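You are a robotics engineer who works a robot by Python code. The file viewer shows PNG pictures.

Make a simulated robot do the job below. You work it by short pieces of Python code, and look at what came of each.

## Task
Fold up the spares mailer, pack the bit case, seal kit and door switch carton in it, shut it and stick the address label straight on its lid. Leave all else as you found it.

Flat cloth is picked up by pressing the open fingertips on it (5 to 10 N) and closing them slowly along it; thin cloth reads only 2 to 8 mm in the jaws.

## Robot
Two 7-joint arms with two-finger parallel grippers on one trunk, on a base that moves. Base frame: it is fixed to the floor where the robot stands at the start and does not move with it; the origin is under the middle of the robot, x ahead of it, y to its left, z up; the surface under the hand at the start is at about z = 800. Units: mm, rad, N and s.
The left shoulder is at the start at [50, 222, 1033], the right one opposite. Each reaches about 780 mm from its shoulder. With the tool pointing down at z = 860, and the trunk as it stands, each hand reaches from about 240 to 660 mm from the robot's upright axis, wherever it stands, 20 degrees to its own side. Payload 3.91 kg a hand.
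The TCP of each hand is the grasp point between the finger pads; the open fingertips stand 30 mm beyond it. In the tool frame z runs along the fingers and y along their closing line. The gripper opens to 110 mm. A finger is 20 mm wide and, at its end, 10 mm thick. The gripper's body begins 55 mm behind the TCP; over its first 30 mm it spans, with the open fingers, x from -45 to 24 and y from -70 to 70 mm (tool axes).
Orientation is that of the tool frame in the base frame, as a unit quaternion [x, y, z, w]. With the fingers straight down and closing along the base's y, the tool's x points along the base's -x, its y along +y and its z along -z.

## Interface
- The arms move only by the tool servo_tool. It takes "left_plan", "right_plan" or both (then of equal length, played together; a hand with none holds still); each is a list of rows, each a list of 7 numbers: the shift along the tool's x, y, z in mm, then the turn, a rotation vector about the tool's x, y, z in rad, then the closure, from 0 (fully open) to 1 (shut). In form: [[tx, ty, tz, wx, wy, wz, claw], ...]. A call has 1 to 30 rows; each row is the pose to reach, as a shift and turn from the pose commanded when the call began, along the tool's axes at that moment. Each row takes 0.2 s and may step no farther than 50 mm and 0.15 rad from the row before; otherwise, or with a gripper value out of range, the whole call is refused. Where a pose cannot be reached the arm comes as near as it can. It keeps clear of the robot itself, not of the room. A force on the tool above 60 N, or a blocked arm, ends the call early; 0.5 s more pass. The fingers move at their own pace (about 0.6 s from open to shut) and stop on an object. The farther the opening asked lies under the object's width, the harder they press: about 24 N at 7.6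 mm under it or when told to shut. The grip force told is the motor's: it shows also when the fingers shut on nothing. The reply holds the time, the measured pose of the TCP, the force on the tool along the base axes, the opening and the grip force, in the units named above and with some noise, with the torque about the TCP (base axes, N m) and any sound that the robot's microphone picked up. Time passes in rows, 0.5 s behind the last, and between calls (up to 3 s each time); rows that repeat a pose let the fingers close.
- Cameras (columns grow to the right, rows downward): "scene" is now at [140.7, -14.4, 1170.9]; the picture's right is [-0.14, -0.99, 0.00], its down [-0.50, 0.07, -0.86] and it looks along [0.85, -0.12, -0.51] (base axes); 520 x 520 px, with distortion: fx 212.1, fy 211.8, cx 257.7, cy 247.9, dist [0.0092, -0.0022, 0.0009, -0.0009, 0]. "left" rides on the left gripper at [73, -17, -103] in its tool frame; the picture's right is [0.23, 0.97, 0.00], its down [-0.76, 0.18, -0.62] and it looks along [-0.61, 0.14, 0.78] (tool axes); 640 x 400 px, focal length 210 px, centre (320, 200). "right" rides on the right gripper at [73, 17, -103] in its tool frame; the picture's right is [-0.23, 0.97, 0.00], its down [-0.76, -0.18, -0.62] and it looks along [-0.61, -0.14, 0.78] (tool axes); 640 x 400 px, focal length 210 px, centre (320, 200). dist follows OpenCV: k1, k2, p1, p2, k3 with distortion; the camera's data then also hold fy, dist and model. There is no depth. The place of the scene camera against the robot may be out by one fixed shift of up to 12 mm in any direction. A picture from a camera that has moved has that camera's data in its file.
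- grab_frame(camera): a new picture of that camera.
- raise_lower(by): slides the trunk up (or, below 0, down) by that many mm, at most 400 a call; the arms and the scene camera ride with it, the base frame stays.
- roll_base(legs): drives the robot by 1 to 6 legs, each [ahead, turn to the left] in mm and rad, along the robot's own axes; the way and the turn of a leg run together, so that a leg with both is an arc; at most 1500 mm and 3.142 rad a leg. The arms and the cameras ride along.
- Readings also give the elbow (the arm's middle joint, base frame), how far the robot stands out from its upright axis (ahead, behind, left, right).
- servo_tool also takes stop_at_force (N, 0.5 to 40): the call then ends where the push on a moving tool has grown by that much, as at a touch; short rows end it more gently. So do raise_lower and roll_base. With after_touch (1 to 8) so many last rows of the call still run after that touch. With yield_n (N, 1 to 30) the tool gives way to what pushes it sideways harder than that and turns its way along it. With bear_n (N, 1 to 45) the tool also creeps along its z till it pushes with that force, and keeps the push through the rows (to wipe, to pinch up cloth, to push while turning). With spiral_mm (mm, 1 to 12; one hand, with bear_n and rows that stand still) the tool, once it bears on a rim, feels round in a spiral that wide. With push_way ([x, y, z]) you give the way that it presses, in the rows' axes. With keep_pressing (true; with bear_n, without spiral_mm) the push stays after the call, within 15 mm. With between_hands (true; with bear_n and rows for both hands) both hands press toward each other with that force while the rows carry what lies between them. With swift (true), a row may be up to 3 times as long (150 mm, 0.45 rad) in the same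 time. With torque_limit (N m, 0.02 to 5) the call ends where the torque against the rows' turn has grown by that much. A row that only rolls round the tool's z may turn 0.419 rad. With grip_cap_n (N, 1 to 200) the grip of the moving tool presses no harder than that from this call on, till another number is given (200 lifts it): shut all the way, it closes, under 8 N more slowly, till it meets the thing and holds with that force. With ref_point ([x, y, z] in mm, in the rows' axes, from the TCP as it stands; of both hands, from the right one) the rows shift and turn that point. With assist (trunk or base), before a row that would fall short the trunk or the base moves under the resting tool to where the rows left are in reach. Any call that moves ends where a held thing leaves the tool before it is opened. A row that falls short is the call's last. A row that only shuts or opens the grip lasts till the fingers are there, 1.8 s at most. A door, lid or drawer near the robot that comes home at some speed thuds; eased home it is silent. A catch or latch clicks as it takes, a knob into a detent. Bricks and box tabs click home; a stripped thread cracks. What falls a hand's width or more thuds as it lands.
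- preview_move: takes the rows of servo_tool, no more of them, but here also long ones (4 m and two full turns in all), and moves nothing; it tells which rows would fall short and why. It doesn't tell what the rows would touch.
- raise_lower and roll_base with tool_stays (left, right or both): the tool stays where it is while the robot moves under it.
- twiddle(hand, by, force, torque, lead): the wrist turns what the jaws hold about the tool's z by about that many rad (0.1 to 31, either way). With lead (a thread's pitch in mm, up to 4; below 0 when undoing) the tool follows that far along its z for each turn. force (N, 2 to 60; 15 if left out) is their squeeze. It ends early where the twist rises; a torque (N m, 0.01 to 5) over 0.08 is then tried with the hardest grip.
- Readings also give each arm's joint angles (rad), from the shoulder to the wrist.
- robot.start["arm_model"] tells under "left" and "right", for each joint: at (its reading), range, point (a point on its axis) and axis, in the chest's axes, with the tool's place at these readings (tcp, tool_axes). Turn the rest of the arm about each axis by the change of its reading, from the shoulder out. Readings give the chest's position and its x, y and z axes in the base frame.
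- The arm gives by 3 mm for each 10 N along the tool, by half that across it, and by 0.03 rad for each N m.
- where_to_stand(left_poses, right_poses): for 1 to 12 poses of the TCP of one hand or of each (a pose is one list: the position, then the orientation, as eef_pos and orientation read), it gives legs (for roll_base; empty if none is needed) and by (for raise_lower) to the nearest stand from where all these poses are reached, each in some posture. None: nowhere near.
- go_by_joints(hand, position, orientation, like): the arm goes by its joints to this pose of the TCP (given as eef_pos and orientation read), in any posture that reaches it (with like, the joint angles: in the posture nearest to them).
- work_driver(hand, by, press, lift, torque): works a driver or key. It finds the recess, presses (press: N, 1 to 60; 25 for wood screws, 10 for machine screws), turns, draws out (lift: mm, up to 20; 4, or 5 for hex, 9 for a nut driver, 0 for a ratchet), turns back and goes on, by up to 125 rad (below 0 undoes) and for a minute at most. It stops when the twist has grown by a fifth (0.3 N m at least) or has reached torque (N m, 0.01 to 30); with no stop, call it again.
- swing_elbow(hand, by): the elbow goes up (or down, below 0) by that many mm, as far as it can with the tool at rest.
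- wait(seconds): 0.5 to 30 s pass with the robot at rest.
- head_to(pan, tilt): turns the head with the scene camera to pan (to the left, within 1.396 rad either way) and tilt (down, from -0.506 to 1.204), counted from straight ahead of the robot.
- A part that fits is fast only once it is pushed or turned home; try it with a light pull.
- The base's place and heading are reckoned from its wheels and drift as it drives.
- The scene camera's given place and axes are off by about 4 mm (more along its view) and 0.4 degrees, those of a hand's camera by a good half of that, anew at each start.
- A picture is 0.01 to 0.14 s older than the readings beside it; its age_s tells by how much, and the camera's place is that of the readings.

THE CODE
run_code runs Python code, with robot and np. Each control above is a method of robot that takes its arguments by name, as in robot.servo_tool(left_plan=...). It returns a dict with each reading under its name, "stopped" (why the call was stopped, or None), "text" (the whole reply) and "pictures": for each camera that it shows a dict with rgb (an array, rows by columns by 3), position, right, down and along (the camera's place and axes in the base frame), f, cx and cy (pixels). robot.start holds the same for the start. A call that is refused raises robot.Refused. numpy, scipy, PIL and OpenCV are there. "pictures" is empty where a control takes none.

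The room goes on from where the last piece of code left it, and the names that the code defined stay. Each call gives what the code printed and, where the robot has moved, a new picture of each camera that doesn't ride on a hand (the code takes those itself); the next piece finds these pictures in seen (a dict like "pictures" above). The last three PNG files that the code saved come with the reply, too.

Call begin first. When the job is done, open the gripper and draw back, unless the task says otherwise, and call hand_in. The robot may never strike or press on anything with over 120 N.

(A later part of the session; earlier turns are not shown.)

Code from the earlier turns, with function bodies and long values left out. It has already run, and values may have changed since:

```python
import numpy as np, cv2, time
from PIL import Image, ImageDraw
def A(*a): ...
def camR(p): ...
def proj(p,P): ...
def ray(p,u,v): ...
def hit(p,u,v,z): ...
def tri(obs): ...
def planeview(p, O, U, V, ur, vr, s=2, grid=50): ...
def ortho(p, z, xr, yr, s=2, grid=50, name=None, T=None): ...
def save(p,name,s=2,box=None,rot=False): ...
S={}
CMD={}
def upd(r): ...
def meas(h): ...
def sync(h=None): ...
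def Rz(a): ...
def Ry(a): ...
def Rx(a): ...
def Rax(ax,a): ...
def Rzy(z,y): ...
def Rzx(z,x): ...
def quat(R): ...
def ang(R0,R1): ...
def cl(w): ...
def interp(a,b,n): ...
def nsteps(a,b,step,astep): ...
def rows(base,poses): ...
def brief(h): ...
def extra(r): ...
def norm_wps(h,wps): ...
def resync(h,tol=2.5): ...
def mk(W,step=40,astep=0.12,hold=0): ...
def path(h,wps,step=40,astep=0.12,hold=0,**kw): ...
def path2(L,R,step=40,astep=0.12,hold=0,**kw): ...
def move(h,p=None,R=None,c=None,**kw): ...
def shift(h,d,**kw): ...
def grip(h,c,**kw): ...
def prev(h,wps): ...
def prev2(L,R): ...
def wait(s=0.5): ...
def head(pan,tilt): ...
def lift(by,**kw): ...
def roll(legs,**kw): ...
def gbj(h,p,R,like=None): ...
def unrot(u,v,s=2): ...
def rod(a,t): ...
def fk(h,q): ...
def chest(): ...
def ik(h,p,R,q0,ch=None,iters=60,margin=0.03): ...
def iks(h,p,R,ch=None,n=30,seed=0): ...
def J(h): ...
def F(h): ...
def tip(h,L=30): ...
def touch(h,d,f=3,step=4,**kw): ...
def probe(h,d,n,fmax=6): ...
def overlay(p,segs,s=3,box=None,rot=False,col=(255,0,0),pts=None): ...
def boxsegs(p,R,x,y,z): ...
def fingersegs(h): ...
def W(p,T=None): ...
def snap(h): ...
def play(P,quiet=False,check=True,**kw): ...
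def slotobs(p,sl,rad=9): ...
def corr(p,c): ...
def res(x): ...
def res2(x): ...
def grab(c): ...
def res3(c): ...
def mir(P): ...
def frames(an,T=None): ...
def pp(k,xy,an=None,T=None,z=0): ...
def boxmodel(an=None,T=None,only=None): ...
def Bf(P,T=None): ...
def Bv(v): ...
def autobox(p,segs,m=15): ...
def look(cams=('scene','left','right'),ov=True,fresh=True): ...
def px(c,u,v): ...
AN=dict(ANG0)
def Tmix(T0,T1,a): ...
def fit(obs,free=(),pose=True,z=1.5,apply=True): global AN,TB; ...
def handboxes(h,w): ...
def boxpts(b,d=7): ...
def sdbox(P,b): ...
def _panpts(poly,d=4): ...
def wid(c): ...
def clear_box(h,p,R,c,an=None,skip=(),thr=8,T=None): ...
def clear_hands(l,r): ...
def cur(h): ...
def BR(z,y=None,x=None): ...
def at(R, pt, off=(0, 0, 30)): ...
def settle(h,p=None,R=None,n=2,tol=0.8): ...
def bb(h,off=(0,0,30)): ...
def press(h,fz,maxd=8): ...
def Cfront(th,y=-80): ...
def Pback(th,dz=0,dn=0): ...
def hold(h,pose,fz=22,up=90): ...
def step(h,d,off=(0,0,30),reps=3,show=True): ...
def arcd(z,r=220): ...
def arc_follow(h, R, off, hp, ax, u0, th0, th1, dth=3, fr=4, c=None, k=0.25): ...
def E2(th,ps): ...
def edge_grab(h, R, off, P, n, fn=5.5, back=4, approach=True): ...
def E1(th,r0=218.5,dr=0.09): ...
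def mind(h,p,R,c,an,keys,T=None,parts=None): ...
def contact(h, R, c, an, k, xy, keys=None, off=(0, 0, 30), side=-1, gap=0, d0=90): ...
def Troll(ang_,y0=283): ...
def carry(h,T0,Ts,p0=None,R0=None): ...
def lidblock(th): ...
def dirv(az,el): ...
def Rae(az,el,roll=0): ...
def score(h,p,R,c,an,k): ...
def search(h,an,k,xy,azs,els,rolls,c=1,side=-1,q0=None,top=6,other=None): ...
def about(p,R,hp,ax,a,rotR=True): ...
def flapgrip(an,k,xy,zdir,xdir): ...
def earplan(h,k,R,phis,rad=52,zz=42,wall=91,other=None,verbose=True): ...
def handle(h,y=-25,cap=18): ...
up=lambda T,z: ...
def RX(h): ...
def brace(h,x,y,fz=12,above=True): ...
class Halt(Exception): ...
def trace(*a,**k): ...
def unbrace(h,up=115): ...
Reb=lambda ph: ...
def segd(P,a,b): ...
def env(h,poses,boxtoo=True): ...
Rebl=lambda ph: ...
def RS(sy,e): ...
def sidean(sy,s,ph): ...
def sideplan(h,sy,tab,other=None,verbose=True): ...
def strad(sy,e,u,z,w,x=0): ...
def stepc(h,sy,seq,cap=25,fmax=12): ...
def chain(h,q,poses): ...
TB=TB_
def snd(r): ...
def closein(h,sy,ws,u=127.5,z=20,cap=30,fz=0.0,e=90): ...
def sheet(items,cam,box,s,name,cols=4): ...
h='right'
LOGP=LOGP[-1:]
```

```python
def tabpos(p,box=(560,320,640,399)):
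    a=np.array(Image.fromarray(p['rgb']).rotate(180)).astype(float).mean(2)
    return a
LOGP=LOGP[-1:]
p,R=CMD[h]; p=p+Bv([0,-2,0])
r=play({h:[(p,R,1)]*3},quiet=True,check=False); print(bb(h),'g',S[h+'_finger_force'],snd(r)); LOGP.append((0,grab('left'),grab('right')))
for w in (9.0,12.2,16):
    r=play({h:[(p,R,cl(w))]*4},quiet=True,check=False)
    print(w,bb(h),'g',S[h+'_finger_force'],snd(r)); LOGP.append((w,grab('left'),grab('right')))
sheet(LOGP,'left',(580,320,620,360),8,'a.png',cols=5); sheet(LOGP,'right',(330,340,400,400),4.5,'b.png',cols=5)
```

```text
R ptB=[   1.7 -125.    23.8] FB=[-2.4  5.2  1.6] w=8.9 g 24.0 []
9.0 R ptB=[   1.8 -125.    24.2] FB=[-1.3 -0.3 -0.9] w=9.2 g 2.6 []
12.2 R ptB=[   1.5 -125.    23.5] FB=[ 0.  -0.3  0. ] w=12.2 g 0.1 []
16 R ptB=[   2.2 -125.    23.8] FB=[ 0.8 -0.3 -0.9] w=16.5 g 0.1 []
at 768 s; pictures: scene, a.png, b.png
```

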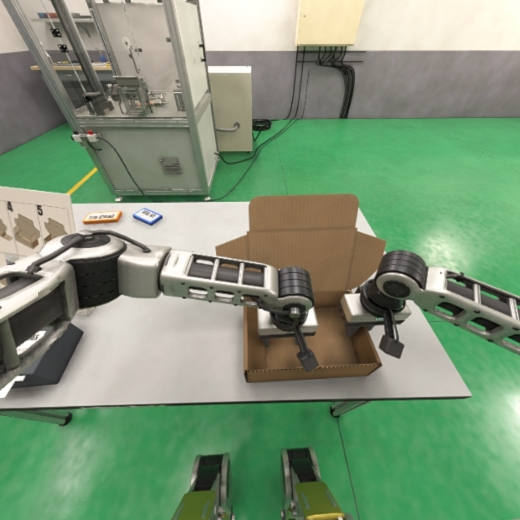

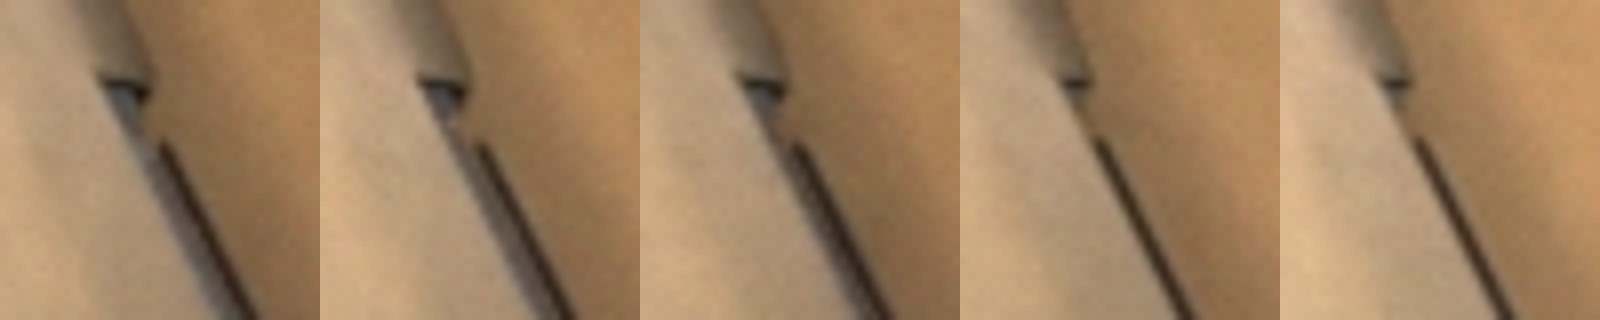

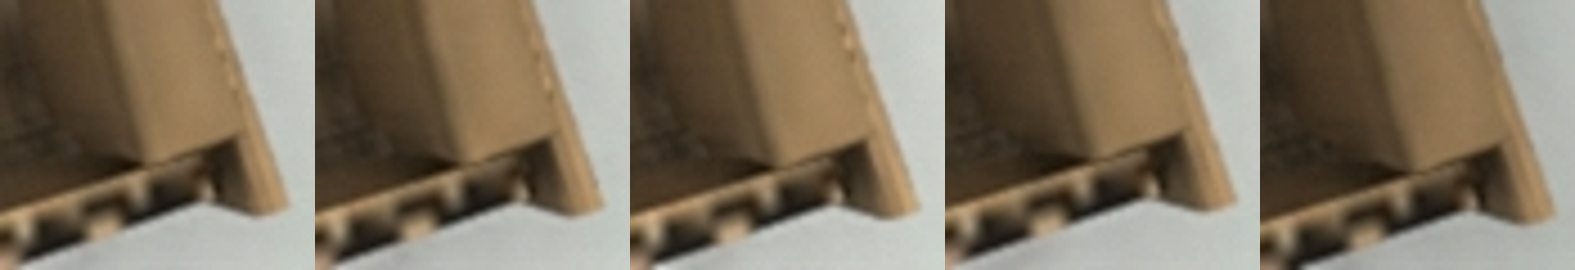

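```python
sync(h); shift(h,[0,0,80],quiet=True)
Rp=RS(-1,100)
def ptop(sy,z,u=121.5,x=0,e=100):
    R=RS(sy,e); return (at(R,[x,sy*u,z],off=(0,sy*5,30)),R,1)
print(clear_hands(cur('left'),ptop(-1,76)))
path(h,[ptop(-1,100),ptop(-1,86)],step=10,quiet=True); settle(h)
LOGP=[(0,grab('left'),grab('right'))]
for z in (83,81,79.5,78,76.5,75,73.5,72):
    r=play({h:[ptop(-1,z)]*3},quiet=True,check=False); print(z,bb(h,off=(0,-5,30)),snd(r))
    if F(h)[2]>2: LOGP.append((z,grab('left'),grab('right')))
    if r['stopped'] or np.linalg.norm(F(h))>22: break
sheet(LOGP,'left',(580,320,620,360),8,'a.png',cols=5); save(LOGP[-1][2],'b.png',2,rot=True)
```

```text
(13.5, 'body/body')
83 R ptB=[   0.  -122.1   81.2] FB=[-0.4  1.   0.3] w=0.0 []
81 R ptB=[   0.1 -120.6   80.1] FB=[-1.4  0.2  2.9] w=0.0 []
79.5 R ptB=[   0.1 -120.5   79.6] FB=[-2.3 -0.3  3.9] w=0.0 []
78 R ptB=[   0.3 -121.4   78.4] FB=[-2.9 -0.7  6.8] w=0.0 ['heard: click, click']
76.5 R ptB=[   0.3 -121.6   78.2] FB=[-2.4  1.3  8.5] w=0.0 []
75 R ptB=[   0.3 -121.6   77.9] FB=[-1.3  1.3 10.5] w=0.0 []
73.5 R ptB=[  -0.  -119.9   78.7] FB=[ 0.3  0.  14.3] w=0.0 []
72 R ptB=[   1.6 -120.3   77.5] FB=[-1.9 -1.2 17.9] w=0.0 []
at 777 s; pictures: scene, a.png, b.png
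```

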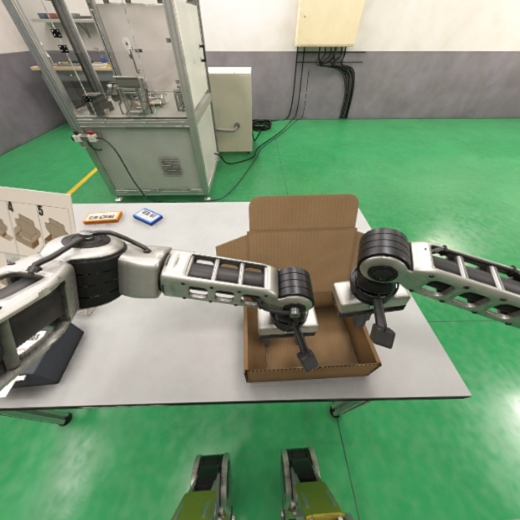

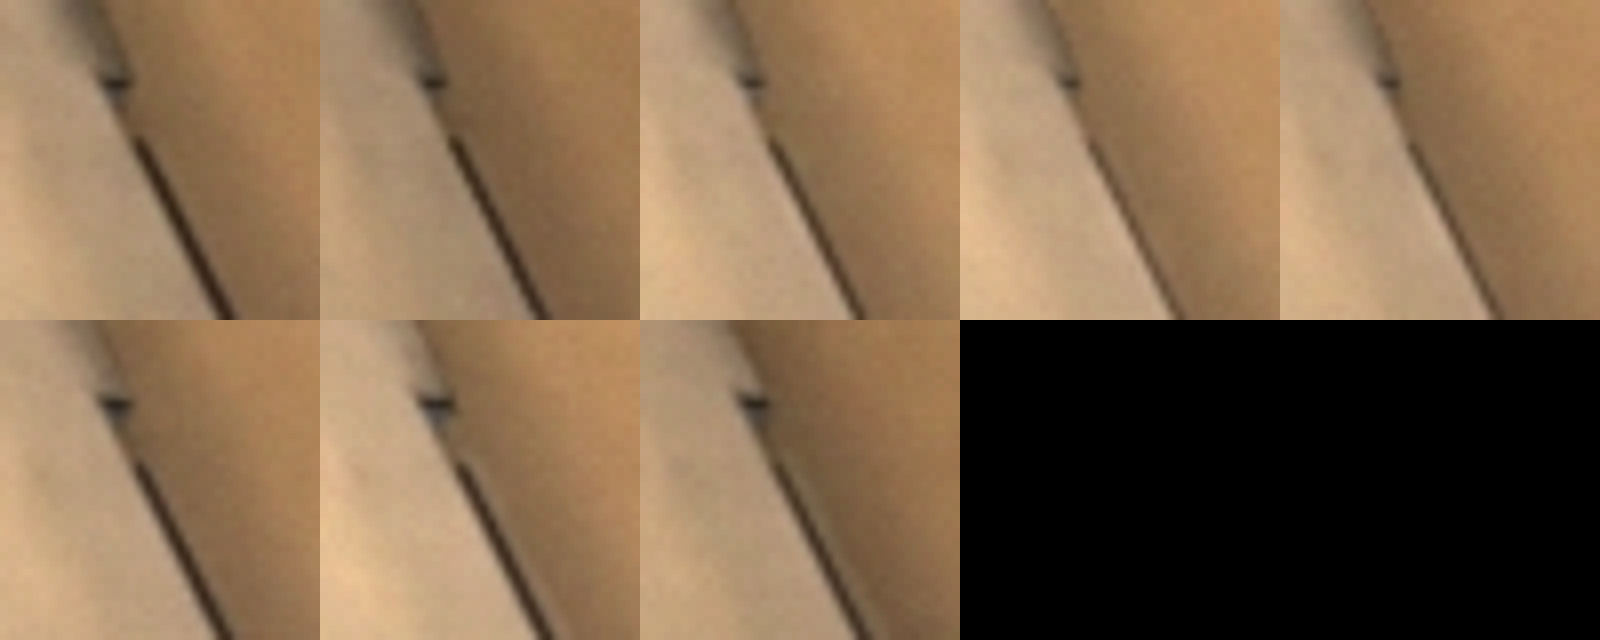

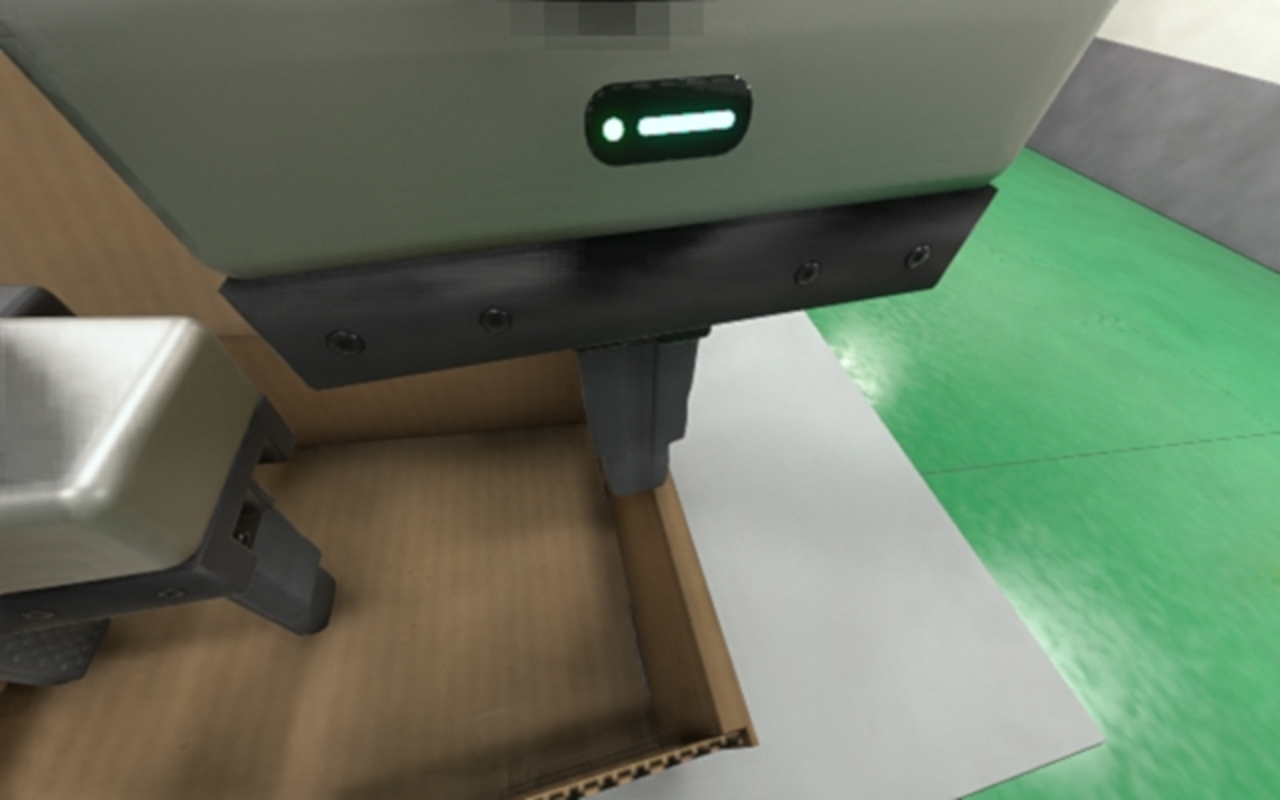

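```python
LOGP=LOGP[:1]+LOGP[-1:]
for z in (76,80,86):
    r=play({h:[ptop(-1,z)]*3},quiet=True,check=False); print(z,bb(h,off=(0,-5,30)),snd(r))
LOGP.append((z,grab('left'),grab('right')))
r=wait(3); LOGP.append((z,grab('left'),grab('right')))
sheet(LOGP,'left',(580,320,620,360),8,'a.png',cols=5)
AN.update(sideR=89,stripR=91,innerR=90,earFR=90,earBR=90)
```

```text
76 R ptB=[   1.  -121.2   79.2] FB=[-0.4 -0.6 10. ] w=0.0 []
80 R ptB=[   0.6 -120.    79.2] FB=[ 2.4 -1.   3.7] w=0.0 []
86 R ptB=[   0.5 -120.3   85.6] FB=[ 0.2  0.5 -1. ] w=0.0 []
at 782 s; pictures: scene, a.png
```

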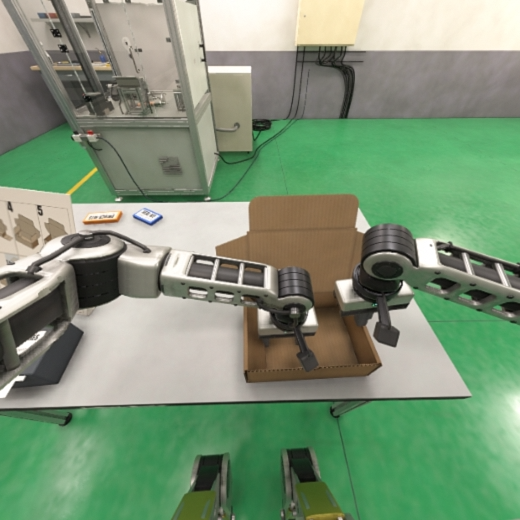

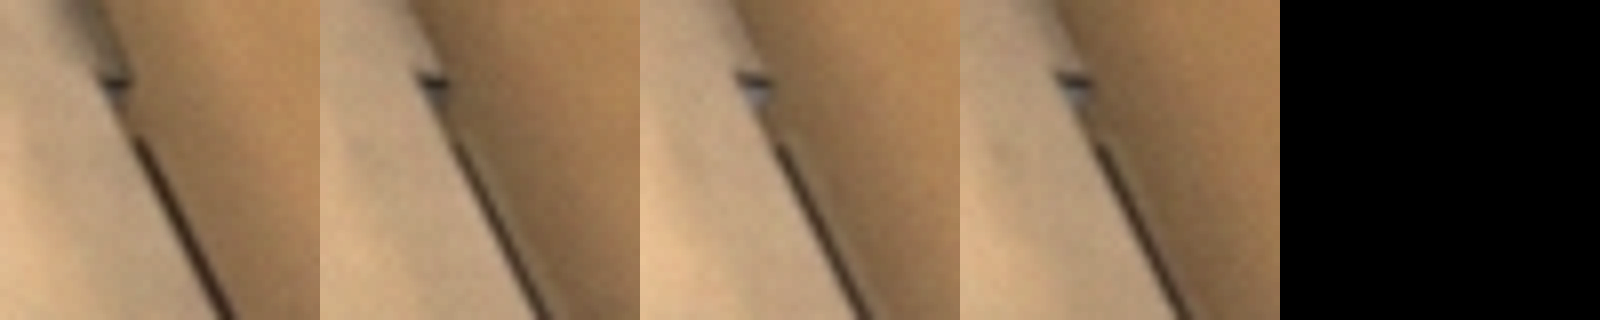

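```python
Rm=RS(-1,90)
path('right',[(at(Rm,[0,-150,130]),Rm,cl(66))],quiet=True)
press('left',5)
for w in (50,38,26,14,0): play({'left':[(CMD['left'][0],CMD['left'][1],cl(w))]*2},quiet=True,check=False,grip_cap_n=200)
print(bb('left')); shift('left',[0,0,8],quiet=True); sync('left'); shift('left',[0,0,115],quiet=True)
Rm=RS(1,80)
path('left',[(at(Rm,[0,125,125]),Rm,cl(60))],quiet=True)
look()
```

```text
L ptB=[-4.2 42.7  3.2] FB=[ 1.4 -0.6  4.5] w=61.3
L ptB=[-4.7 45.5  1.3] FB=[0.8 1.2 5.9] w=0.0
at 792 s; pictures: scene, scene_.png, left_.png, right_.png
```

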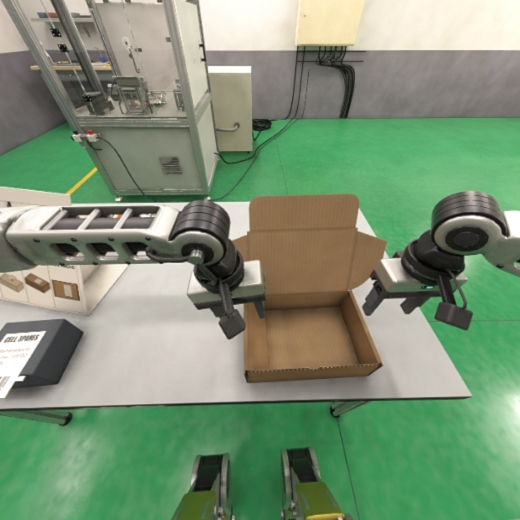

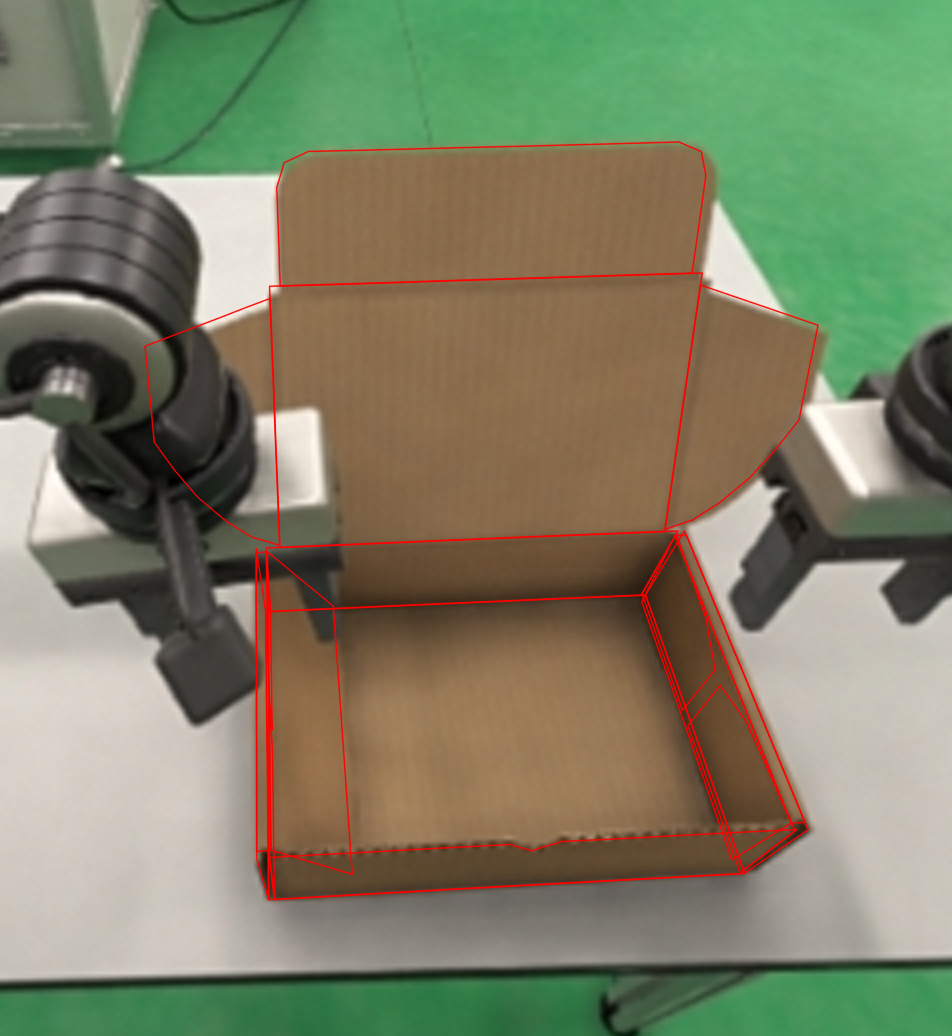

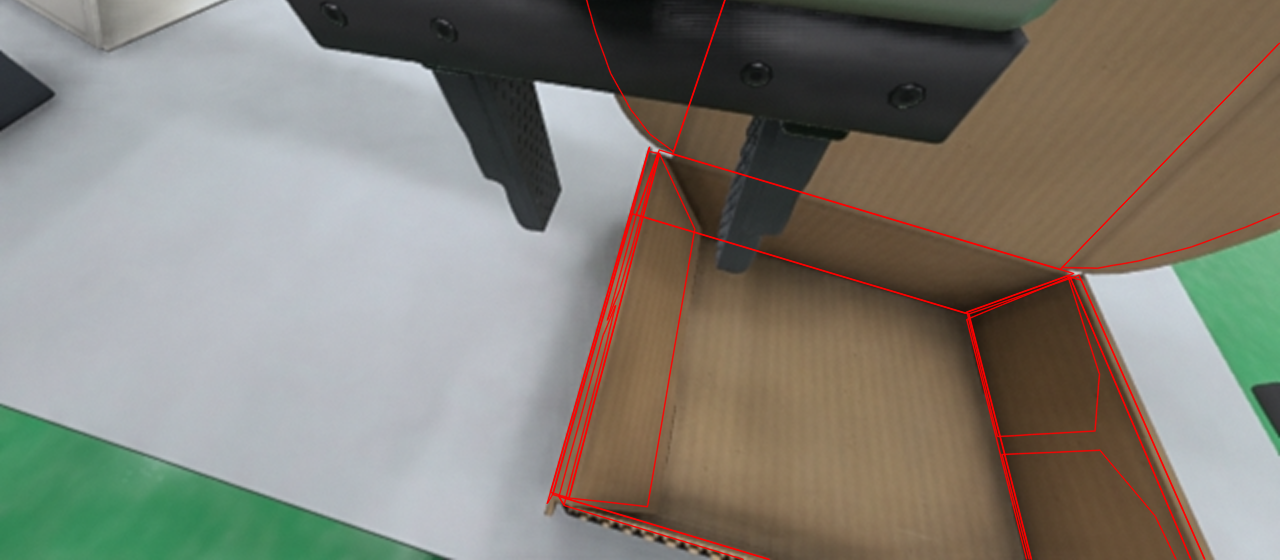

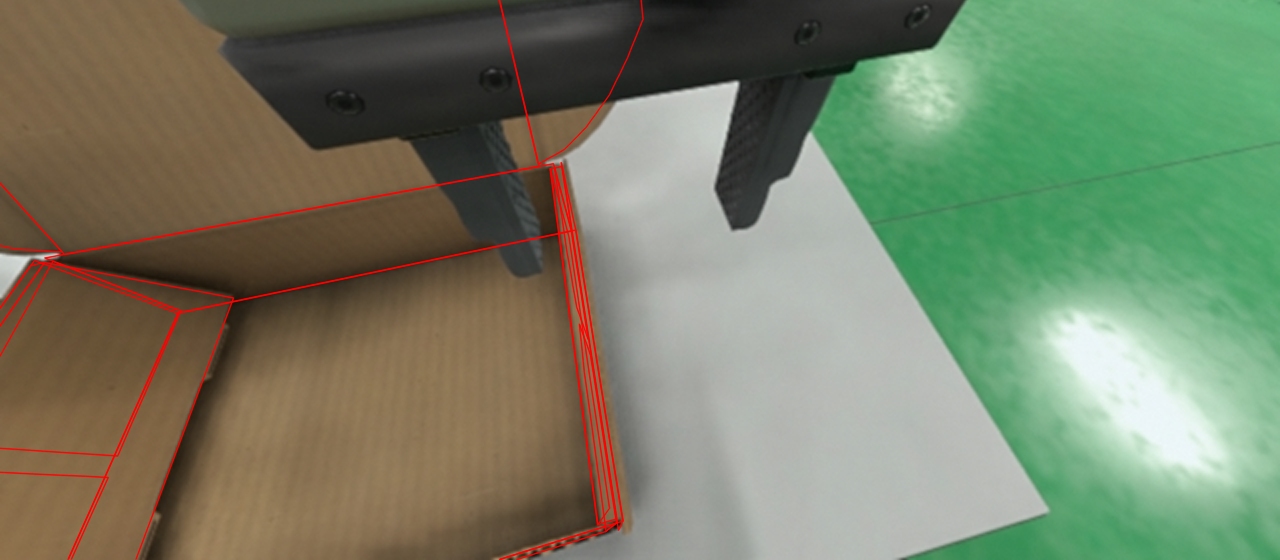

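```python
AN.update(sideL=87,stripL=88,innerL=61)
RV=BR([0,0,-1],x=[-1,0,0])
holdR2=(at(RV,[0,-60,3]),RV,cl(62))
Rm=RS(1,80); path('left',[(at(Rm,[0,130,125]),Rm,cl(56))],quiet=True)
hold('right',holdR2,fz=15,up=120)
PD=[strad(1,*a) for a in [(86,135,100,54),(86,135,70,54),(87,134,45,54),(88,133,30,50),(88,131,23,42),(89,130,20,35)]]
print([clear_hands(p,cur('right')) for p in PD],prev('left',PD))
try:
    trace('left',PD,reps=1,fmax=10)
    LOGP=[]
    z_=closein('left',1,[30,25,20,16,12,7],u=129,z=20,cap=200)
except Halt as e: print('halt',e)
look(('left','right'),ov=False)
```

```text
R ptB=[  0.3 -56.9   1.8] FB=[-1.3 -2.3 14.7] w=62.5
[(54.9, 'fin-/body'), (43.6, 'body/body'), (28.0, 'body/body'), (27.0, 'body/body'), (29.0, 'body/body'), (30.0, 'body/body')] every row is in reach
L ptB=[  1.1 108.9 103.5] FB=[0.1 0.2 0.2] w=54.5 | o [-1.4 -2.1 14.1] 
L ptB=[  4.4 110.   72.5] FB=[ 0.3  0.  -0.5] w=54.5 | o [-0.1 -1.3 13.1] 
L ptB=[  2.8 105.7  45.7] FB=[ 0.2  0.  -0.1] w=54.5 | o [-0.9 -2.6 14.4] 
L ptB=[  1.5 106.5  31.3] FB=[ 0.7  0.  -0.2] w=50.0 | o [-0.7 -2.5 13.8] 
L ptB=[  1.8 111.3  23.8] FB=[ 0.5 -0.2  0. ] w=42.5 | o [-0.6 -2.4 14.1] 
L ptB=[  1.6 111.5  19.4] FB=[ 0.8 -0.2 -0.7] w=34.4 | o [-1.  -2.9 13.8] 
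30 L ptB=[  1.1 114.3  18.7] FB=[ 0.7 -0.6 -0.1] w=29.5 g 0.1 []
25 L ptB=[  2.  116.1  19.3] FB=[ 0.1 -0.6 -0.6] w=24.9 g 0.0 []
20 L ptB=[  2.2 118.4  20.6] FB=[-0.5 -0.9 -0.2] w=19.9 g 0.4 []
16 L ptB=[  2.  119.4  19.6] FB=[-1.  -4.   0.5] w=17.0 g 2.4 []
12 L ptB=[  1.8 120.4  20.5] FB=[ 0.9 -6.1  0.3] w=14.0 g 3.8 []
7 L ptB=[  1.4 123.4  19.7] FB=[-1.3 -3.2  1.1] w=9.3 g 8.2 []
at 808 s; pictures: scene, left_.png, right_.png
```

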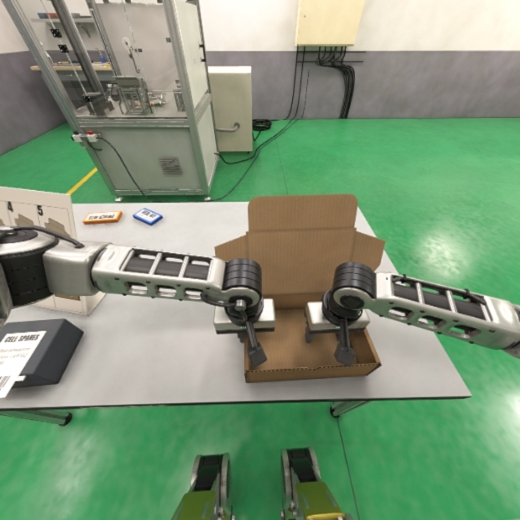

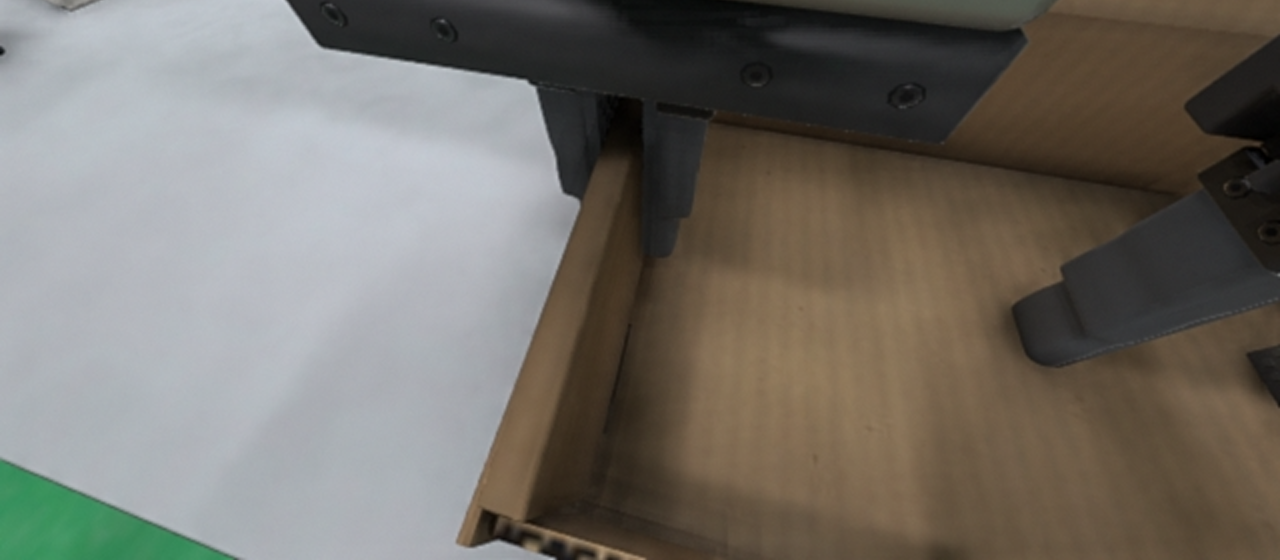

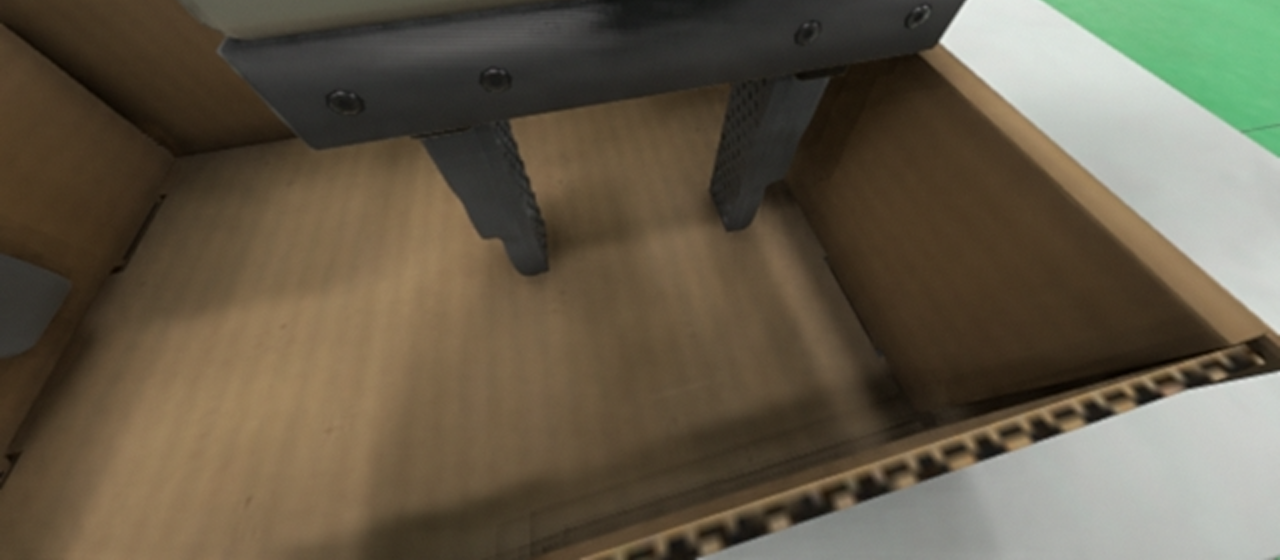

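```python
h='left'; LOGP=[]
p,R=CMD[h]; p=p+Bv([0,0.3,0])
for c in (1,cl(9),cl(12.2),cl(17)):
    r=play({h:[(p,R,c)]*3},quiet=True,check=False)
    print(bb(h),'g',S[h+'_finger_force'],snd(r)); LOGP.append((0,grab('left'),grab('right')))
sheet(LOGP,'right',(45,205,100,265),6,'a.png',cols=5)
```

```text
L ptB=[  1.4 123.5  19.7] FB=[-0.9 -5.8 -0.6] w=8.9 g 24.0 []
L ptB=[  1.1 123.7  20. ] FB=[-2.1  0.4  2.4] w=9.1 g 11.8 []
L ptB=[  2.2 124.1  20.7] FB=[-0.2  0.2 -0.4] w=12.2 g 0.0 []
L ptB=[  1.8 124.3  21. ] FB=[ 0.2  0.5 -0.3] w=17.0 g 0.1 []
at 812 s; pictures: scene, a.png
```

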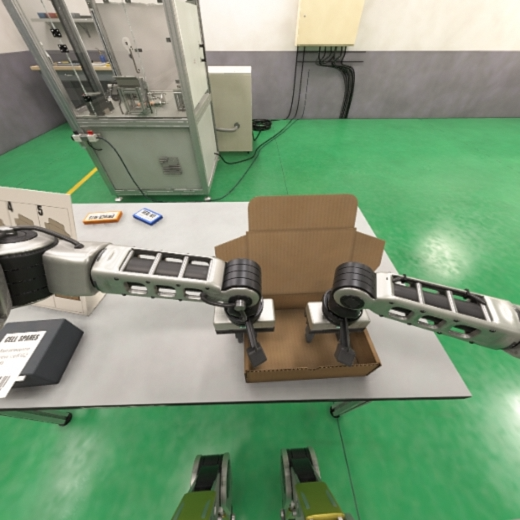

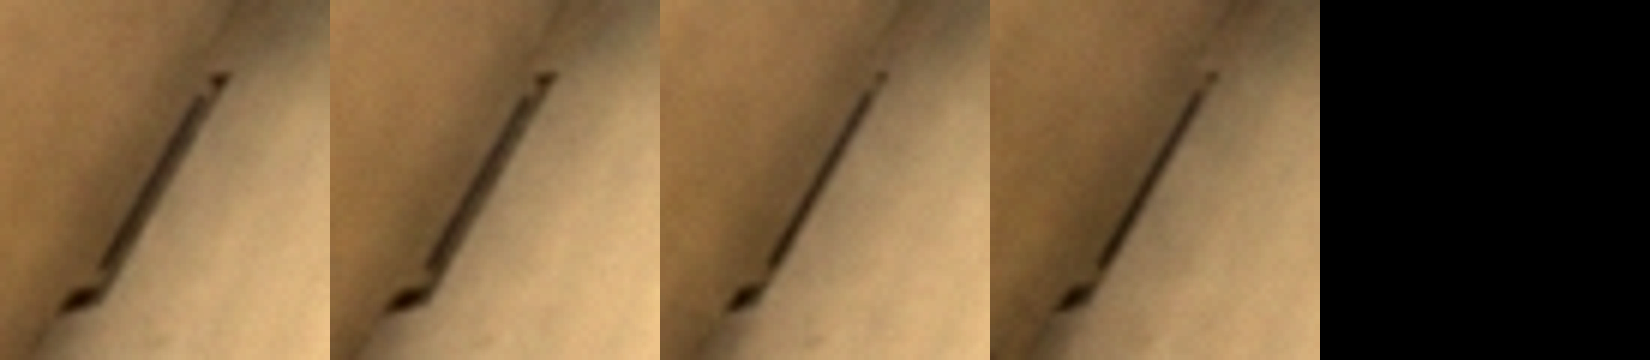

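```python
sync(h); shift(h,[0,0,80],quiet=True)
print(clear_hands(ptop(1,76,u=121),cur('right')))
path(h,[ptop(1,100,u=121),ptop(1,86,u=121)],step=10,quiet=True); settle(h)
LOGP=[(0,grab('left'),grab('right'))]
for z in (83,81,79.5,78,76.5,75,73.5):
    r=play({h:[ptop(1,z,u=121)]*3},quiet=True,check=False); print(z,bb(h,off=(0,5,30)),snd(r))
    if F(h)[2]>5: LOGP.append((z,grab('left'),grab('right')))
    if r['stopped'] or np.linalg.norm(F(h))>16: break
for z in (80,88):
    r=play({h:[ptop(1,z,u=121)]*3},quiet=True,check=False); print(z,bb(h,off=(0,5,30)),snd(r))
LOGP.append((z,grab('left'),grab('right')))
sheet(LOGP,'right',(45,205,100,265),5,'a.png',cols=6); save(LOGP[-1][2],'b.png',2,rot=True)
```

```text
(24.5, 'body/body')
83 L ptB=[ -0.4 122.3  82.7] FB=[ 0.2  0.8 -0.7] w=0.1 []
81 L ptB=[ -0.1 121.9  81.7] FB=[1.6 0.4 1.6] w=0.1 []
79.5 L ptB=[ -0.1 122.   81.3] FB=[1.1 0.4 4.2] w=0.1 []
78 L ptB=[ -0.2 120.8  80.6] FB=[ 0.5 -0.1  6.8] w=0.1 []
76.5 L ptB=[ -0.2 120.8  80.5] FB=[1.6 0.  8.7] w=0.1 []
75 L ptB=[ -0.2 120.8  80.4] FB=[ 0.5  0.  11.7] w=0.1 []
73.5 L ptB=[ -0.7 121.7  80.3] FB=[ 0.7  0.8 16.3] w=0.1 []
80 L ptB=[ -1.1 122.1  81.3] FB=[ 2.8 -1.4  2.2] w=0.1 []
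88 L ptB=[ -0.8 121.8  87.5] FB=[ 0.2  0.9 -0.6] w=0.1 []
at 821 s; pictures: scene, a.png, b.png
```

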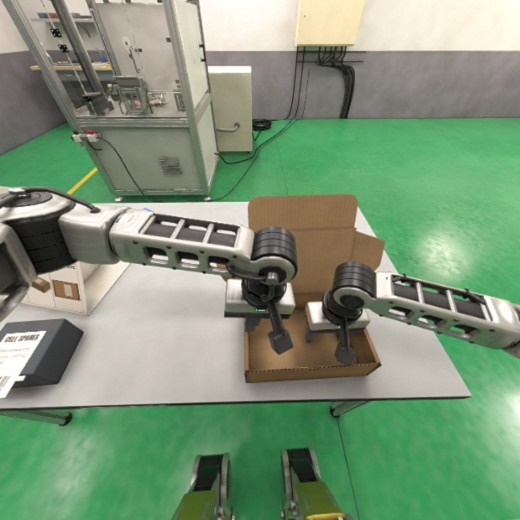

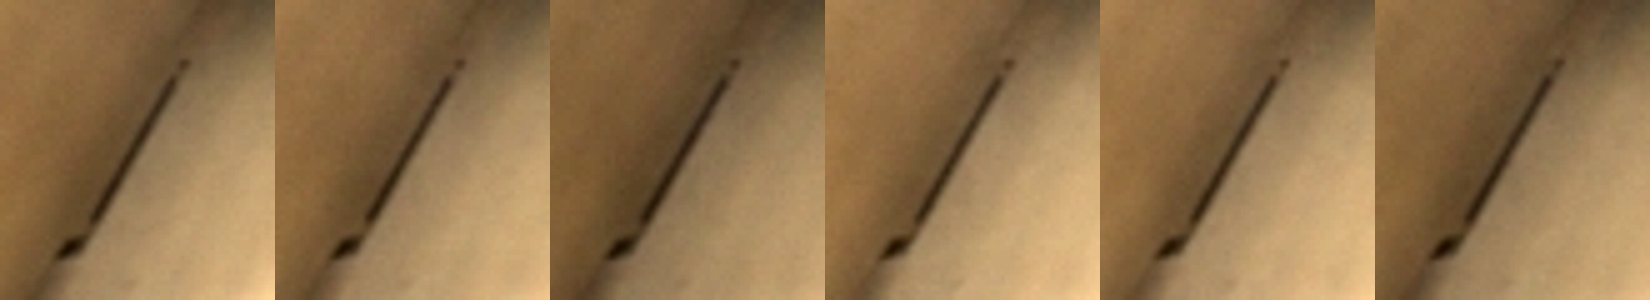

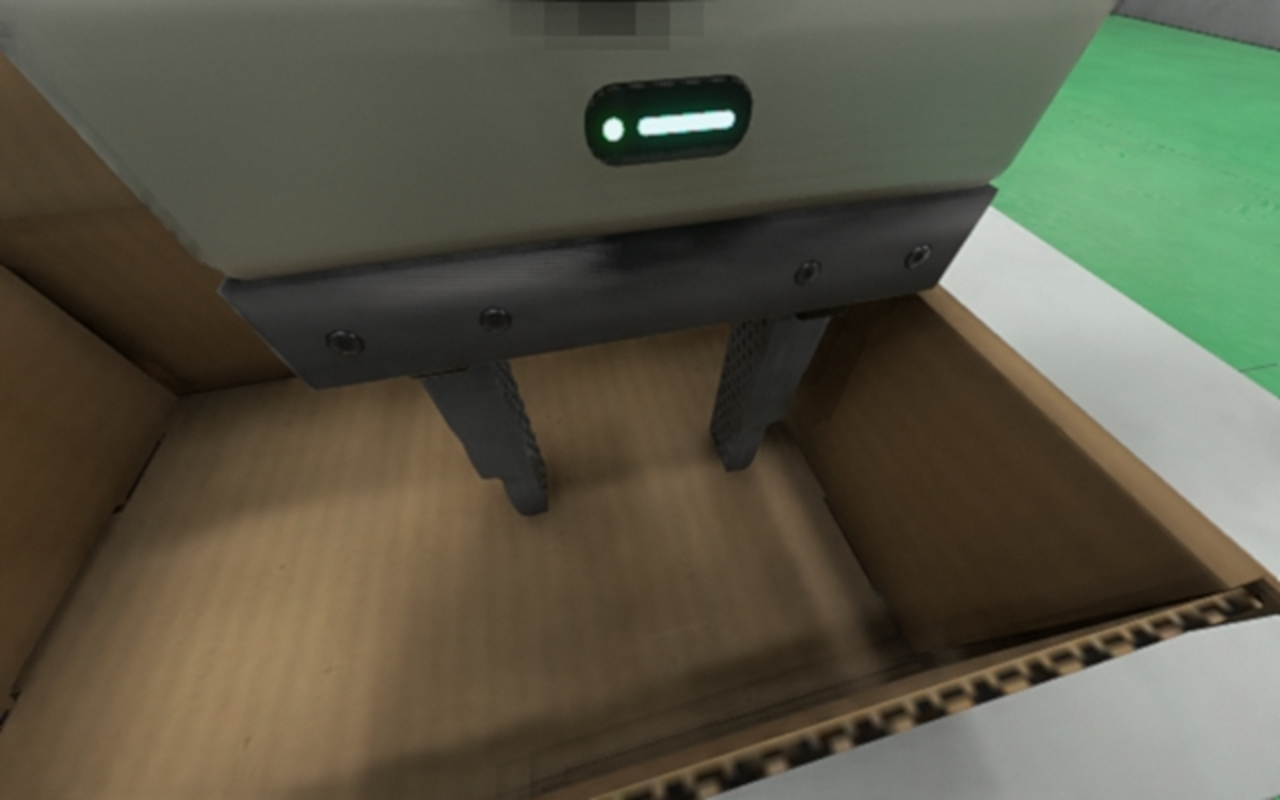

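```python
PD=[strad(1,90,136,95,24),strad(1,90,136,30,24)]
path(h,PD,step=25,quiet=True); settle(h)
LOGP=[]
def go(u,z,w,n=3):
    R=RS(1,90); r=play({h:[(at(R,[0,u,z]),R,cl(w))]*n},quiet=True,check=False)
    print((u,z,w),bb(h),'g',S[h+'_finger_force'],snd(r)); LOGP.append((0,grab('left'),grab('right'))); return r
go(124.3,30,6); go(126.8,30,13); go(128,30,13)
for z in (28,26,24,22):
    go(128,z,13)
    if np.linalg.norm(F(h))>15: break
sheet(LOGP,'right',(45,205,100,265),4,'a.png',cols=7)
```

```text
(124.3, 30, 6) L ptB=[ -0.1 123.7  31. ] FB=[1.  1.4 1.2] w=9.0 g 16.3 []
(126.8, 30, 13) L ptB=[ -0.  123.8  30. ] FB=[ 0.5 -3.1 -1.7] w=13.6 g 1.9 []
(128, 30, 13) L ptB=[ -0. 124.  30.] FB=[ 0.5 -4.9 -0.1] w=13.7 g 3.1 []
(128, 28, 13) L ptB=[ -0.7 123.5  30.8] FB=[ 1.  -4.7  2.6] w=13.6 g 2.4 []
(128, 26, 13) L ptB=[ -1.1 124.6  29.9] FB=[ 0.  -3.9  2.7] w=13.6 g 2.3 []
(128, 24, 13) L ptB=[ -1.  124.4  28.5] FB=[ 1.1 -4.4  2.4] w=13.6 g 2.1 []
(128, 22, 13) L ptB=[ -1.  124.4  25.5] FB=[ 0.3 -5.7  2.3] w=13.6 g 2.4 []
at 828 s; pictures: scene, a.png
```

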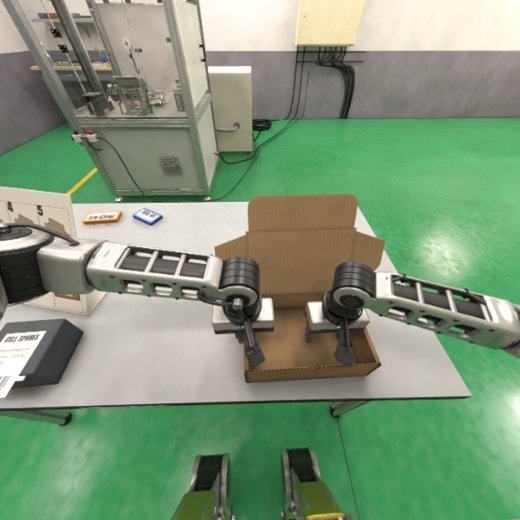

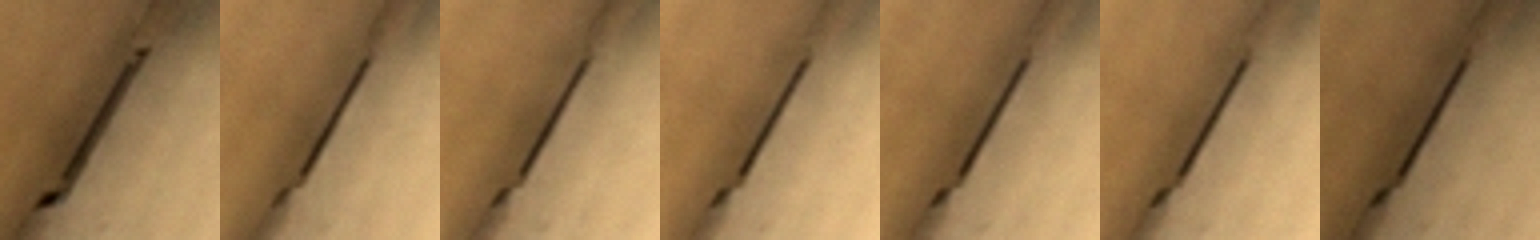

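```python
LOGP=[]
go(130,23,13); go(132,23,13)
if abs((F(h)@TB[1])[1])<10: go(133.5,23,13)
sheet(LOGP,'right',(45,205,100,265),4,'a.png',cols=7); print(bb('right'))
```

```text
(130, 23, 13) L ptB=[ -0.9 124.9  25.4] FB=[ 0.7 -5.8  0.3] w=14.5 g 3.1 []
(132, 23, 13) L ptB=[ -1.  128.   25.5] FB=[ 0.9 -6.  -0.2] w=14.5 g 3.6 []
(133.5, 23, 13) L ptB=[ -0.9 128.5  25.5] FB=[-1.  -7.6  0.4] w=14.5 g 3.8 []
R ptB=[  0.4 -55.8   3.5] FB=[-0.   3.  13.5] w=62.5
at 831 s; pictures: scene, a.png
```

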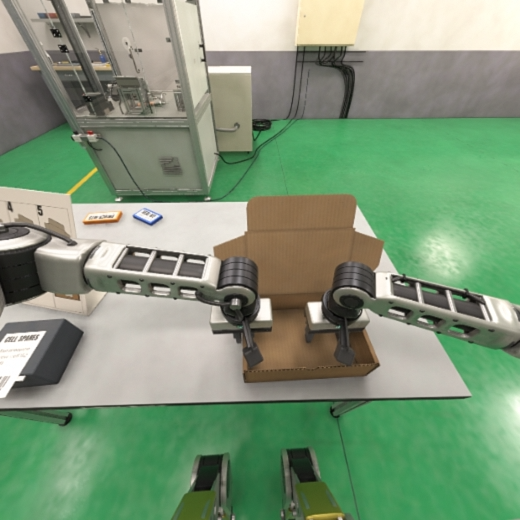

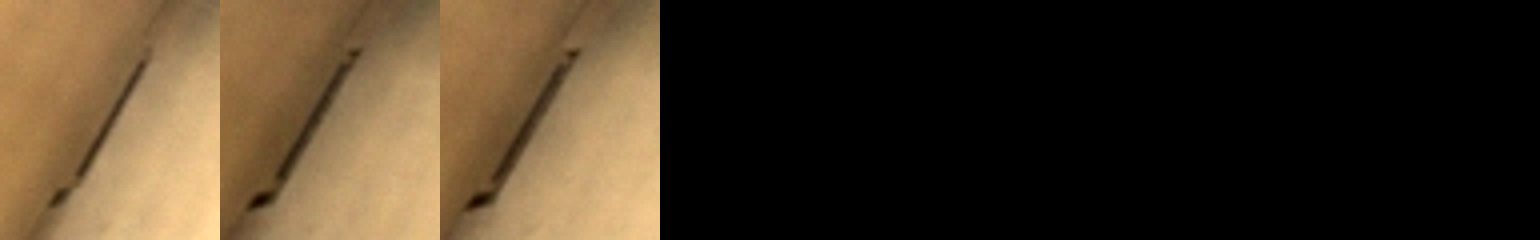

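```python
LOGP=LOGP[-1:]
for z in (21,19,17,15):
    r=go(133.5,z,13)
    if np.linalg.norm(F(h))>15 or snd(r): break
sheet(LOGP,'right',(45,205,100,265),5,'a.png',cols=5); print(bb('right'))
```

```text
(133.5, 21, 13) L ptB=[ -0.7 127.5  23.6] FB=[ 0.3 -6.4  3.4] w=14.3 g 3.1 []
(133.5, 19, 13) L ptB=[ -1.1 127.3  22.2] FB=[ 0.8 -6.2  3.2] w=14.2 g 3.2 []
(133.5, 17, 13) L ptB=[ -0.1 128.9  19.5] FB=[-0.4 -5.4  3.6] w=14.2 g 3.0 []
(133.5, 15, 13) L ptB=[ -0.6 128.6  17.6] FB=[-0.2 -6.2  3. ] w=14.2 g 2.9 []
R ptB=[  0.4 -55.7   3.5] FB=[-1.1  1.8 14. ] w=62.5
at 833 s; pictures: scene, a.png
```

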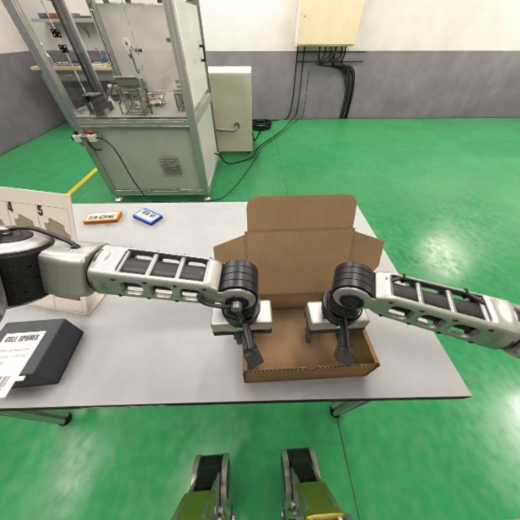

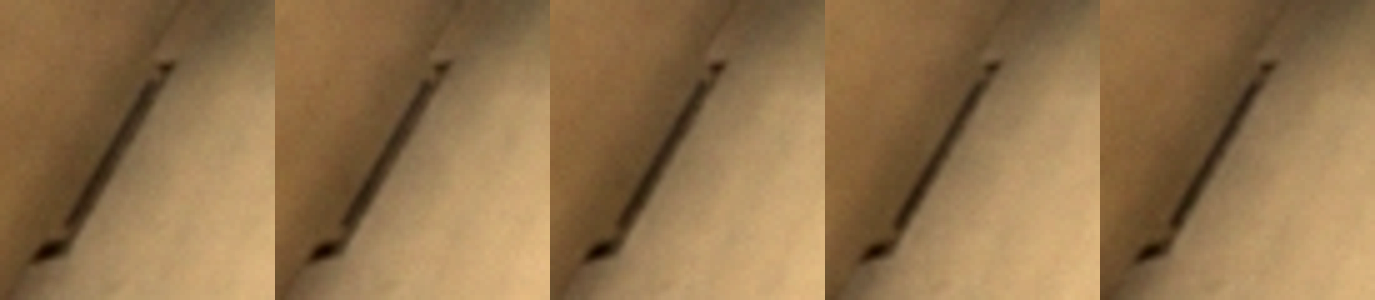

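```python
go(124.3,20,18); 
RL_=RS(1,90); Lp=(at(RL_,[-35,124.3,22]),RL_,cl(8.8))
def ptop2(z,u=121,x=48,e=120):
    R=RS(1,e); return (at(R,[x,u,z],off=(0,7,30)),R,1)
for e in (110,120,130):
    P=ptop2(80,e=e); print(e,clear_hands(Lp,P),clear_box('right',*P),prev('right',[(CMD['right'][0]+A(0,0,120),None),ptop2(120,e=e),P]))
    q,e_,pts=ik('right',P[0],P[1],J('right')); q2,e2,pl=ik('left',Lp[0],Lp[1],J('left')); print(np.round(Bf(pts[5])),np.round(Bf(pts[3])),np.round(Bf(pl[5])),np.round(Bf(pl[3])))
```

```text
(124.3, 20, 18) L ptB=[ -1.  122.3  21.8] FB=[-0.1 -0.1  0.4] w=18.0 g 0.0 []
110 (-19.3, 'wrist/cam') {'earBL:tip+': 4.7, 'earBL:tip-': 6.6, 'sideL:tip+': 4.1, 'stripL:tip+': 0.3, 'stripL:tip-': 6.2, 'innerL:tip+': 0.3, 'innerL:tip-': 4.4} right hand would fall short: row 2, 3 (row 2: the arm would meet the other arm; short by 68.0 mm and 0.14 rad; the last pose is in reach with the trunk moved by -200.0 mm; with assist the robot looks for a place from which the rows are in reach)
[ 48.  39. 284.] [ -66. -218.  221.] [-35. 124. 242.] [ -4. 406. 298.]
120 (-8.5, 'wrist/cam') {'lid:body': 1.6, 'earBL:tip+': 4.3, 'earBL:tip-': 5.7, 'sideL:tip+': 4.6, 'stripL:tip+': 0.3, 'stripL:tip-': 5.9, 'innerL:tip+': 0.3, 'innerL:tip-': 3.5} right hand would fall short: row 2, 3 (row 2: the arm would meet the other arm; short by 53.0 mm and 0.175 rad; the last pose is in reach with the trunk moved by -200.0 mm; with assist the robot looks for a place from which the rows are in reach)
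[ 48.   5. 267.] [ -88. -245.  217.] [-35. 124. 242.] [ -4. 406. 298.]
130 (12.5, 'wrist/cam') {'lid:body': -4.9, 'earBL:tip+': 3.7, 'earBL:tip-': 4.7, 'sideL:tip+': 5.1, 'stripL:tip+': 0.3, 'stripL:tip-': 5.5, 'innerL:tip+': 0.3, 'innerL:tip-': 2.5} right hand would fall short: row 2, 3 (row 2: the arm would meet the other arm; short by 34.0 mm and 0.14 rad; another posture of the arm reaches the last pose; with assist the robot looks for a place from which the rows are in reach)
[ 48. -26. 244.] [-109. -266.  214.] [-35. 124. 242.] [ -4. 406. 298.]
at 834 s; pictures: scene
```

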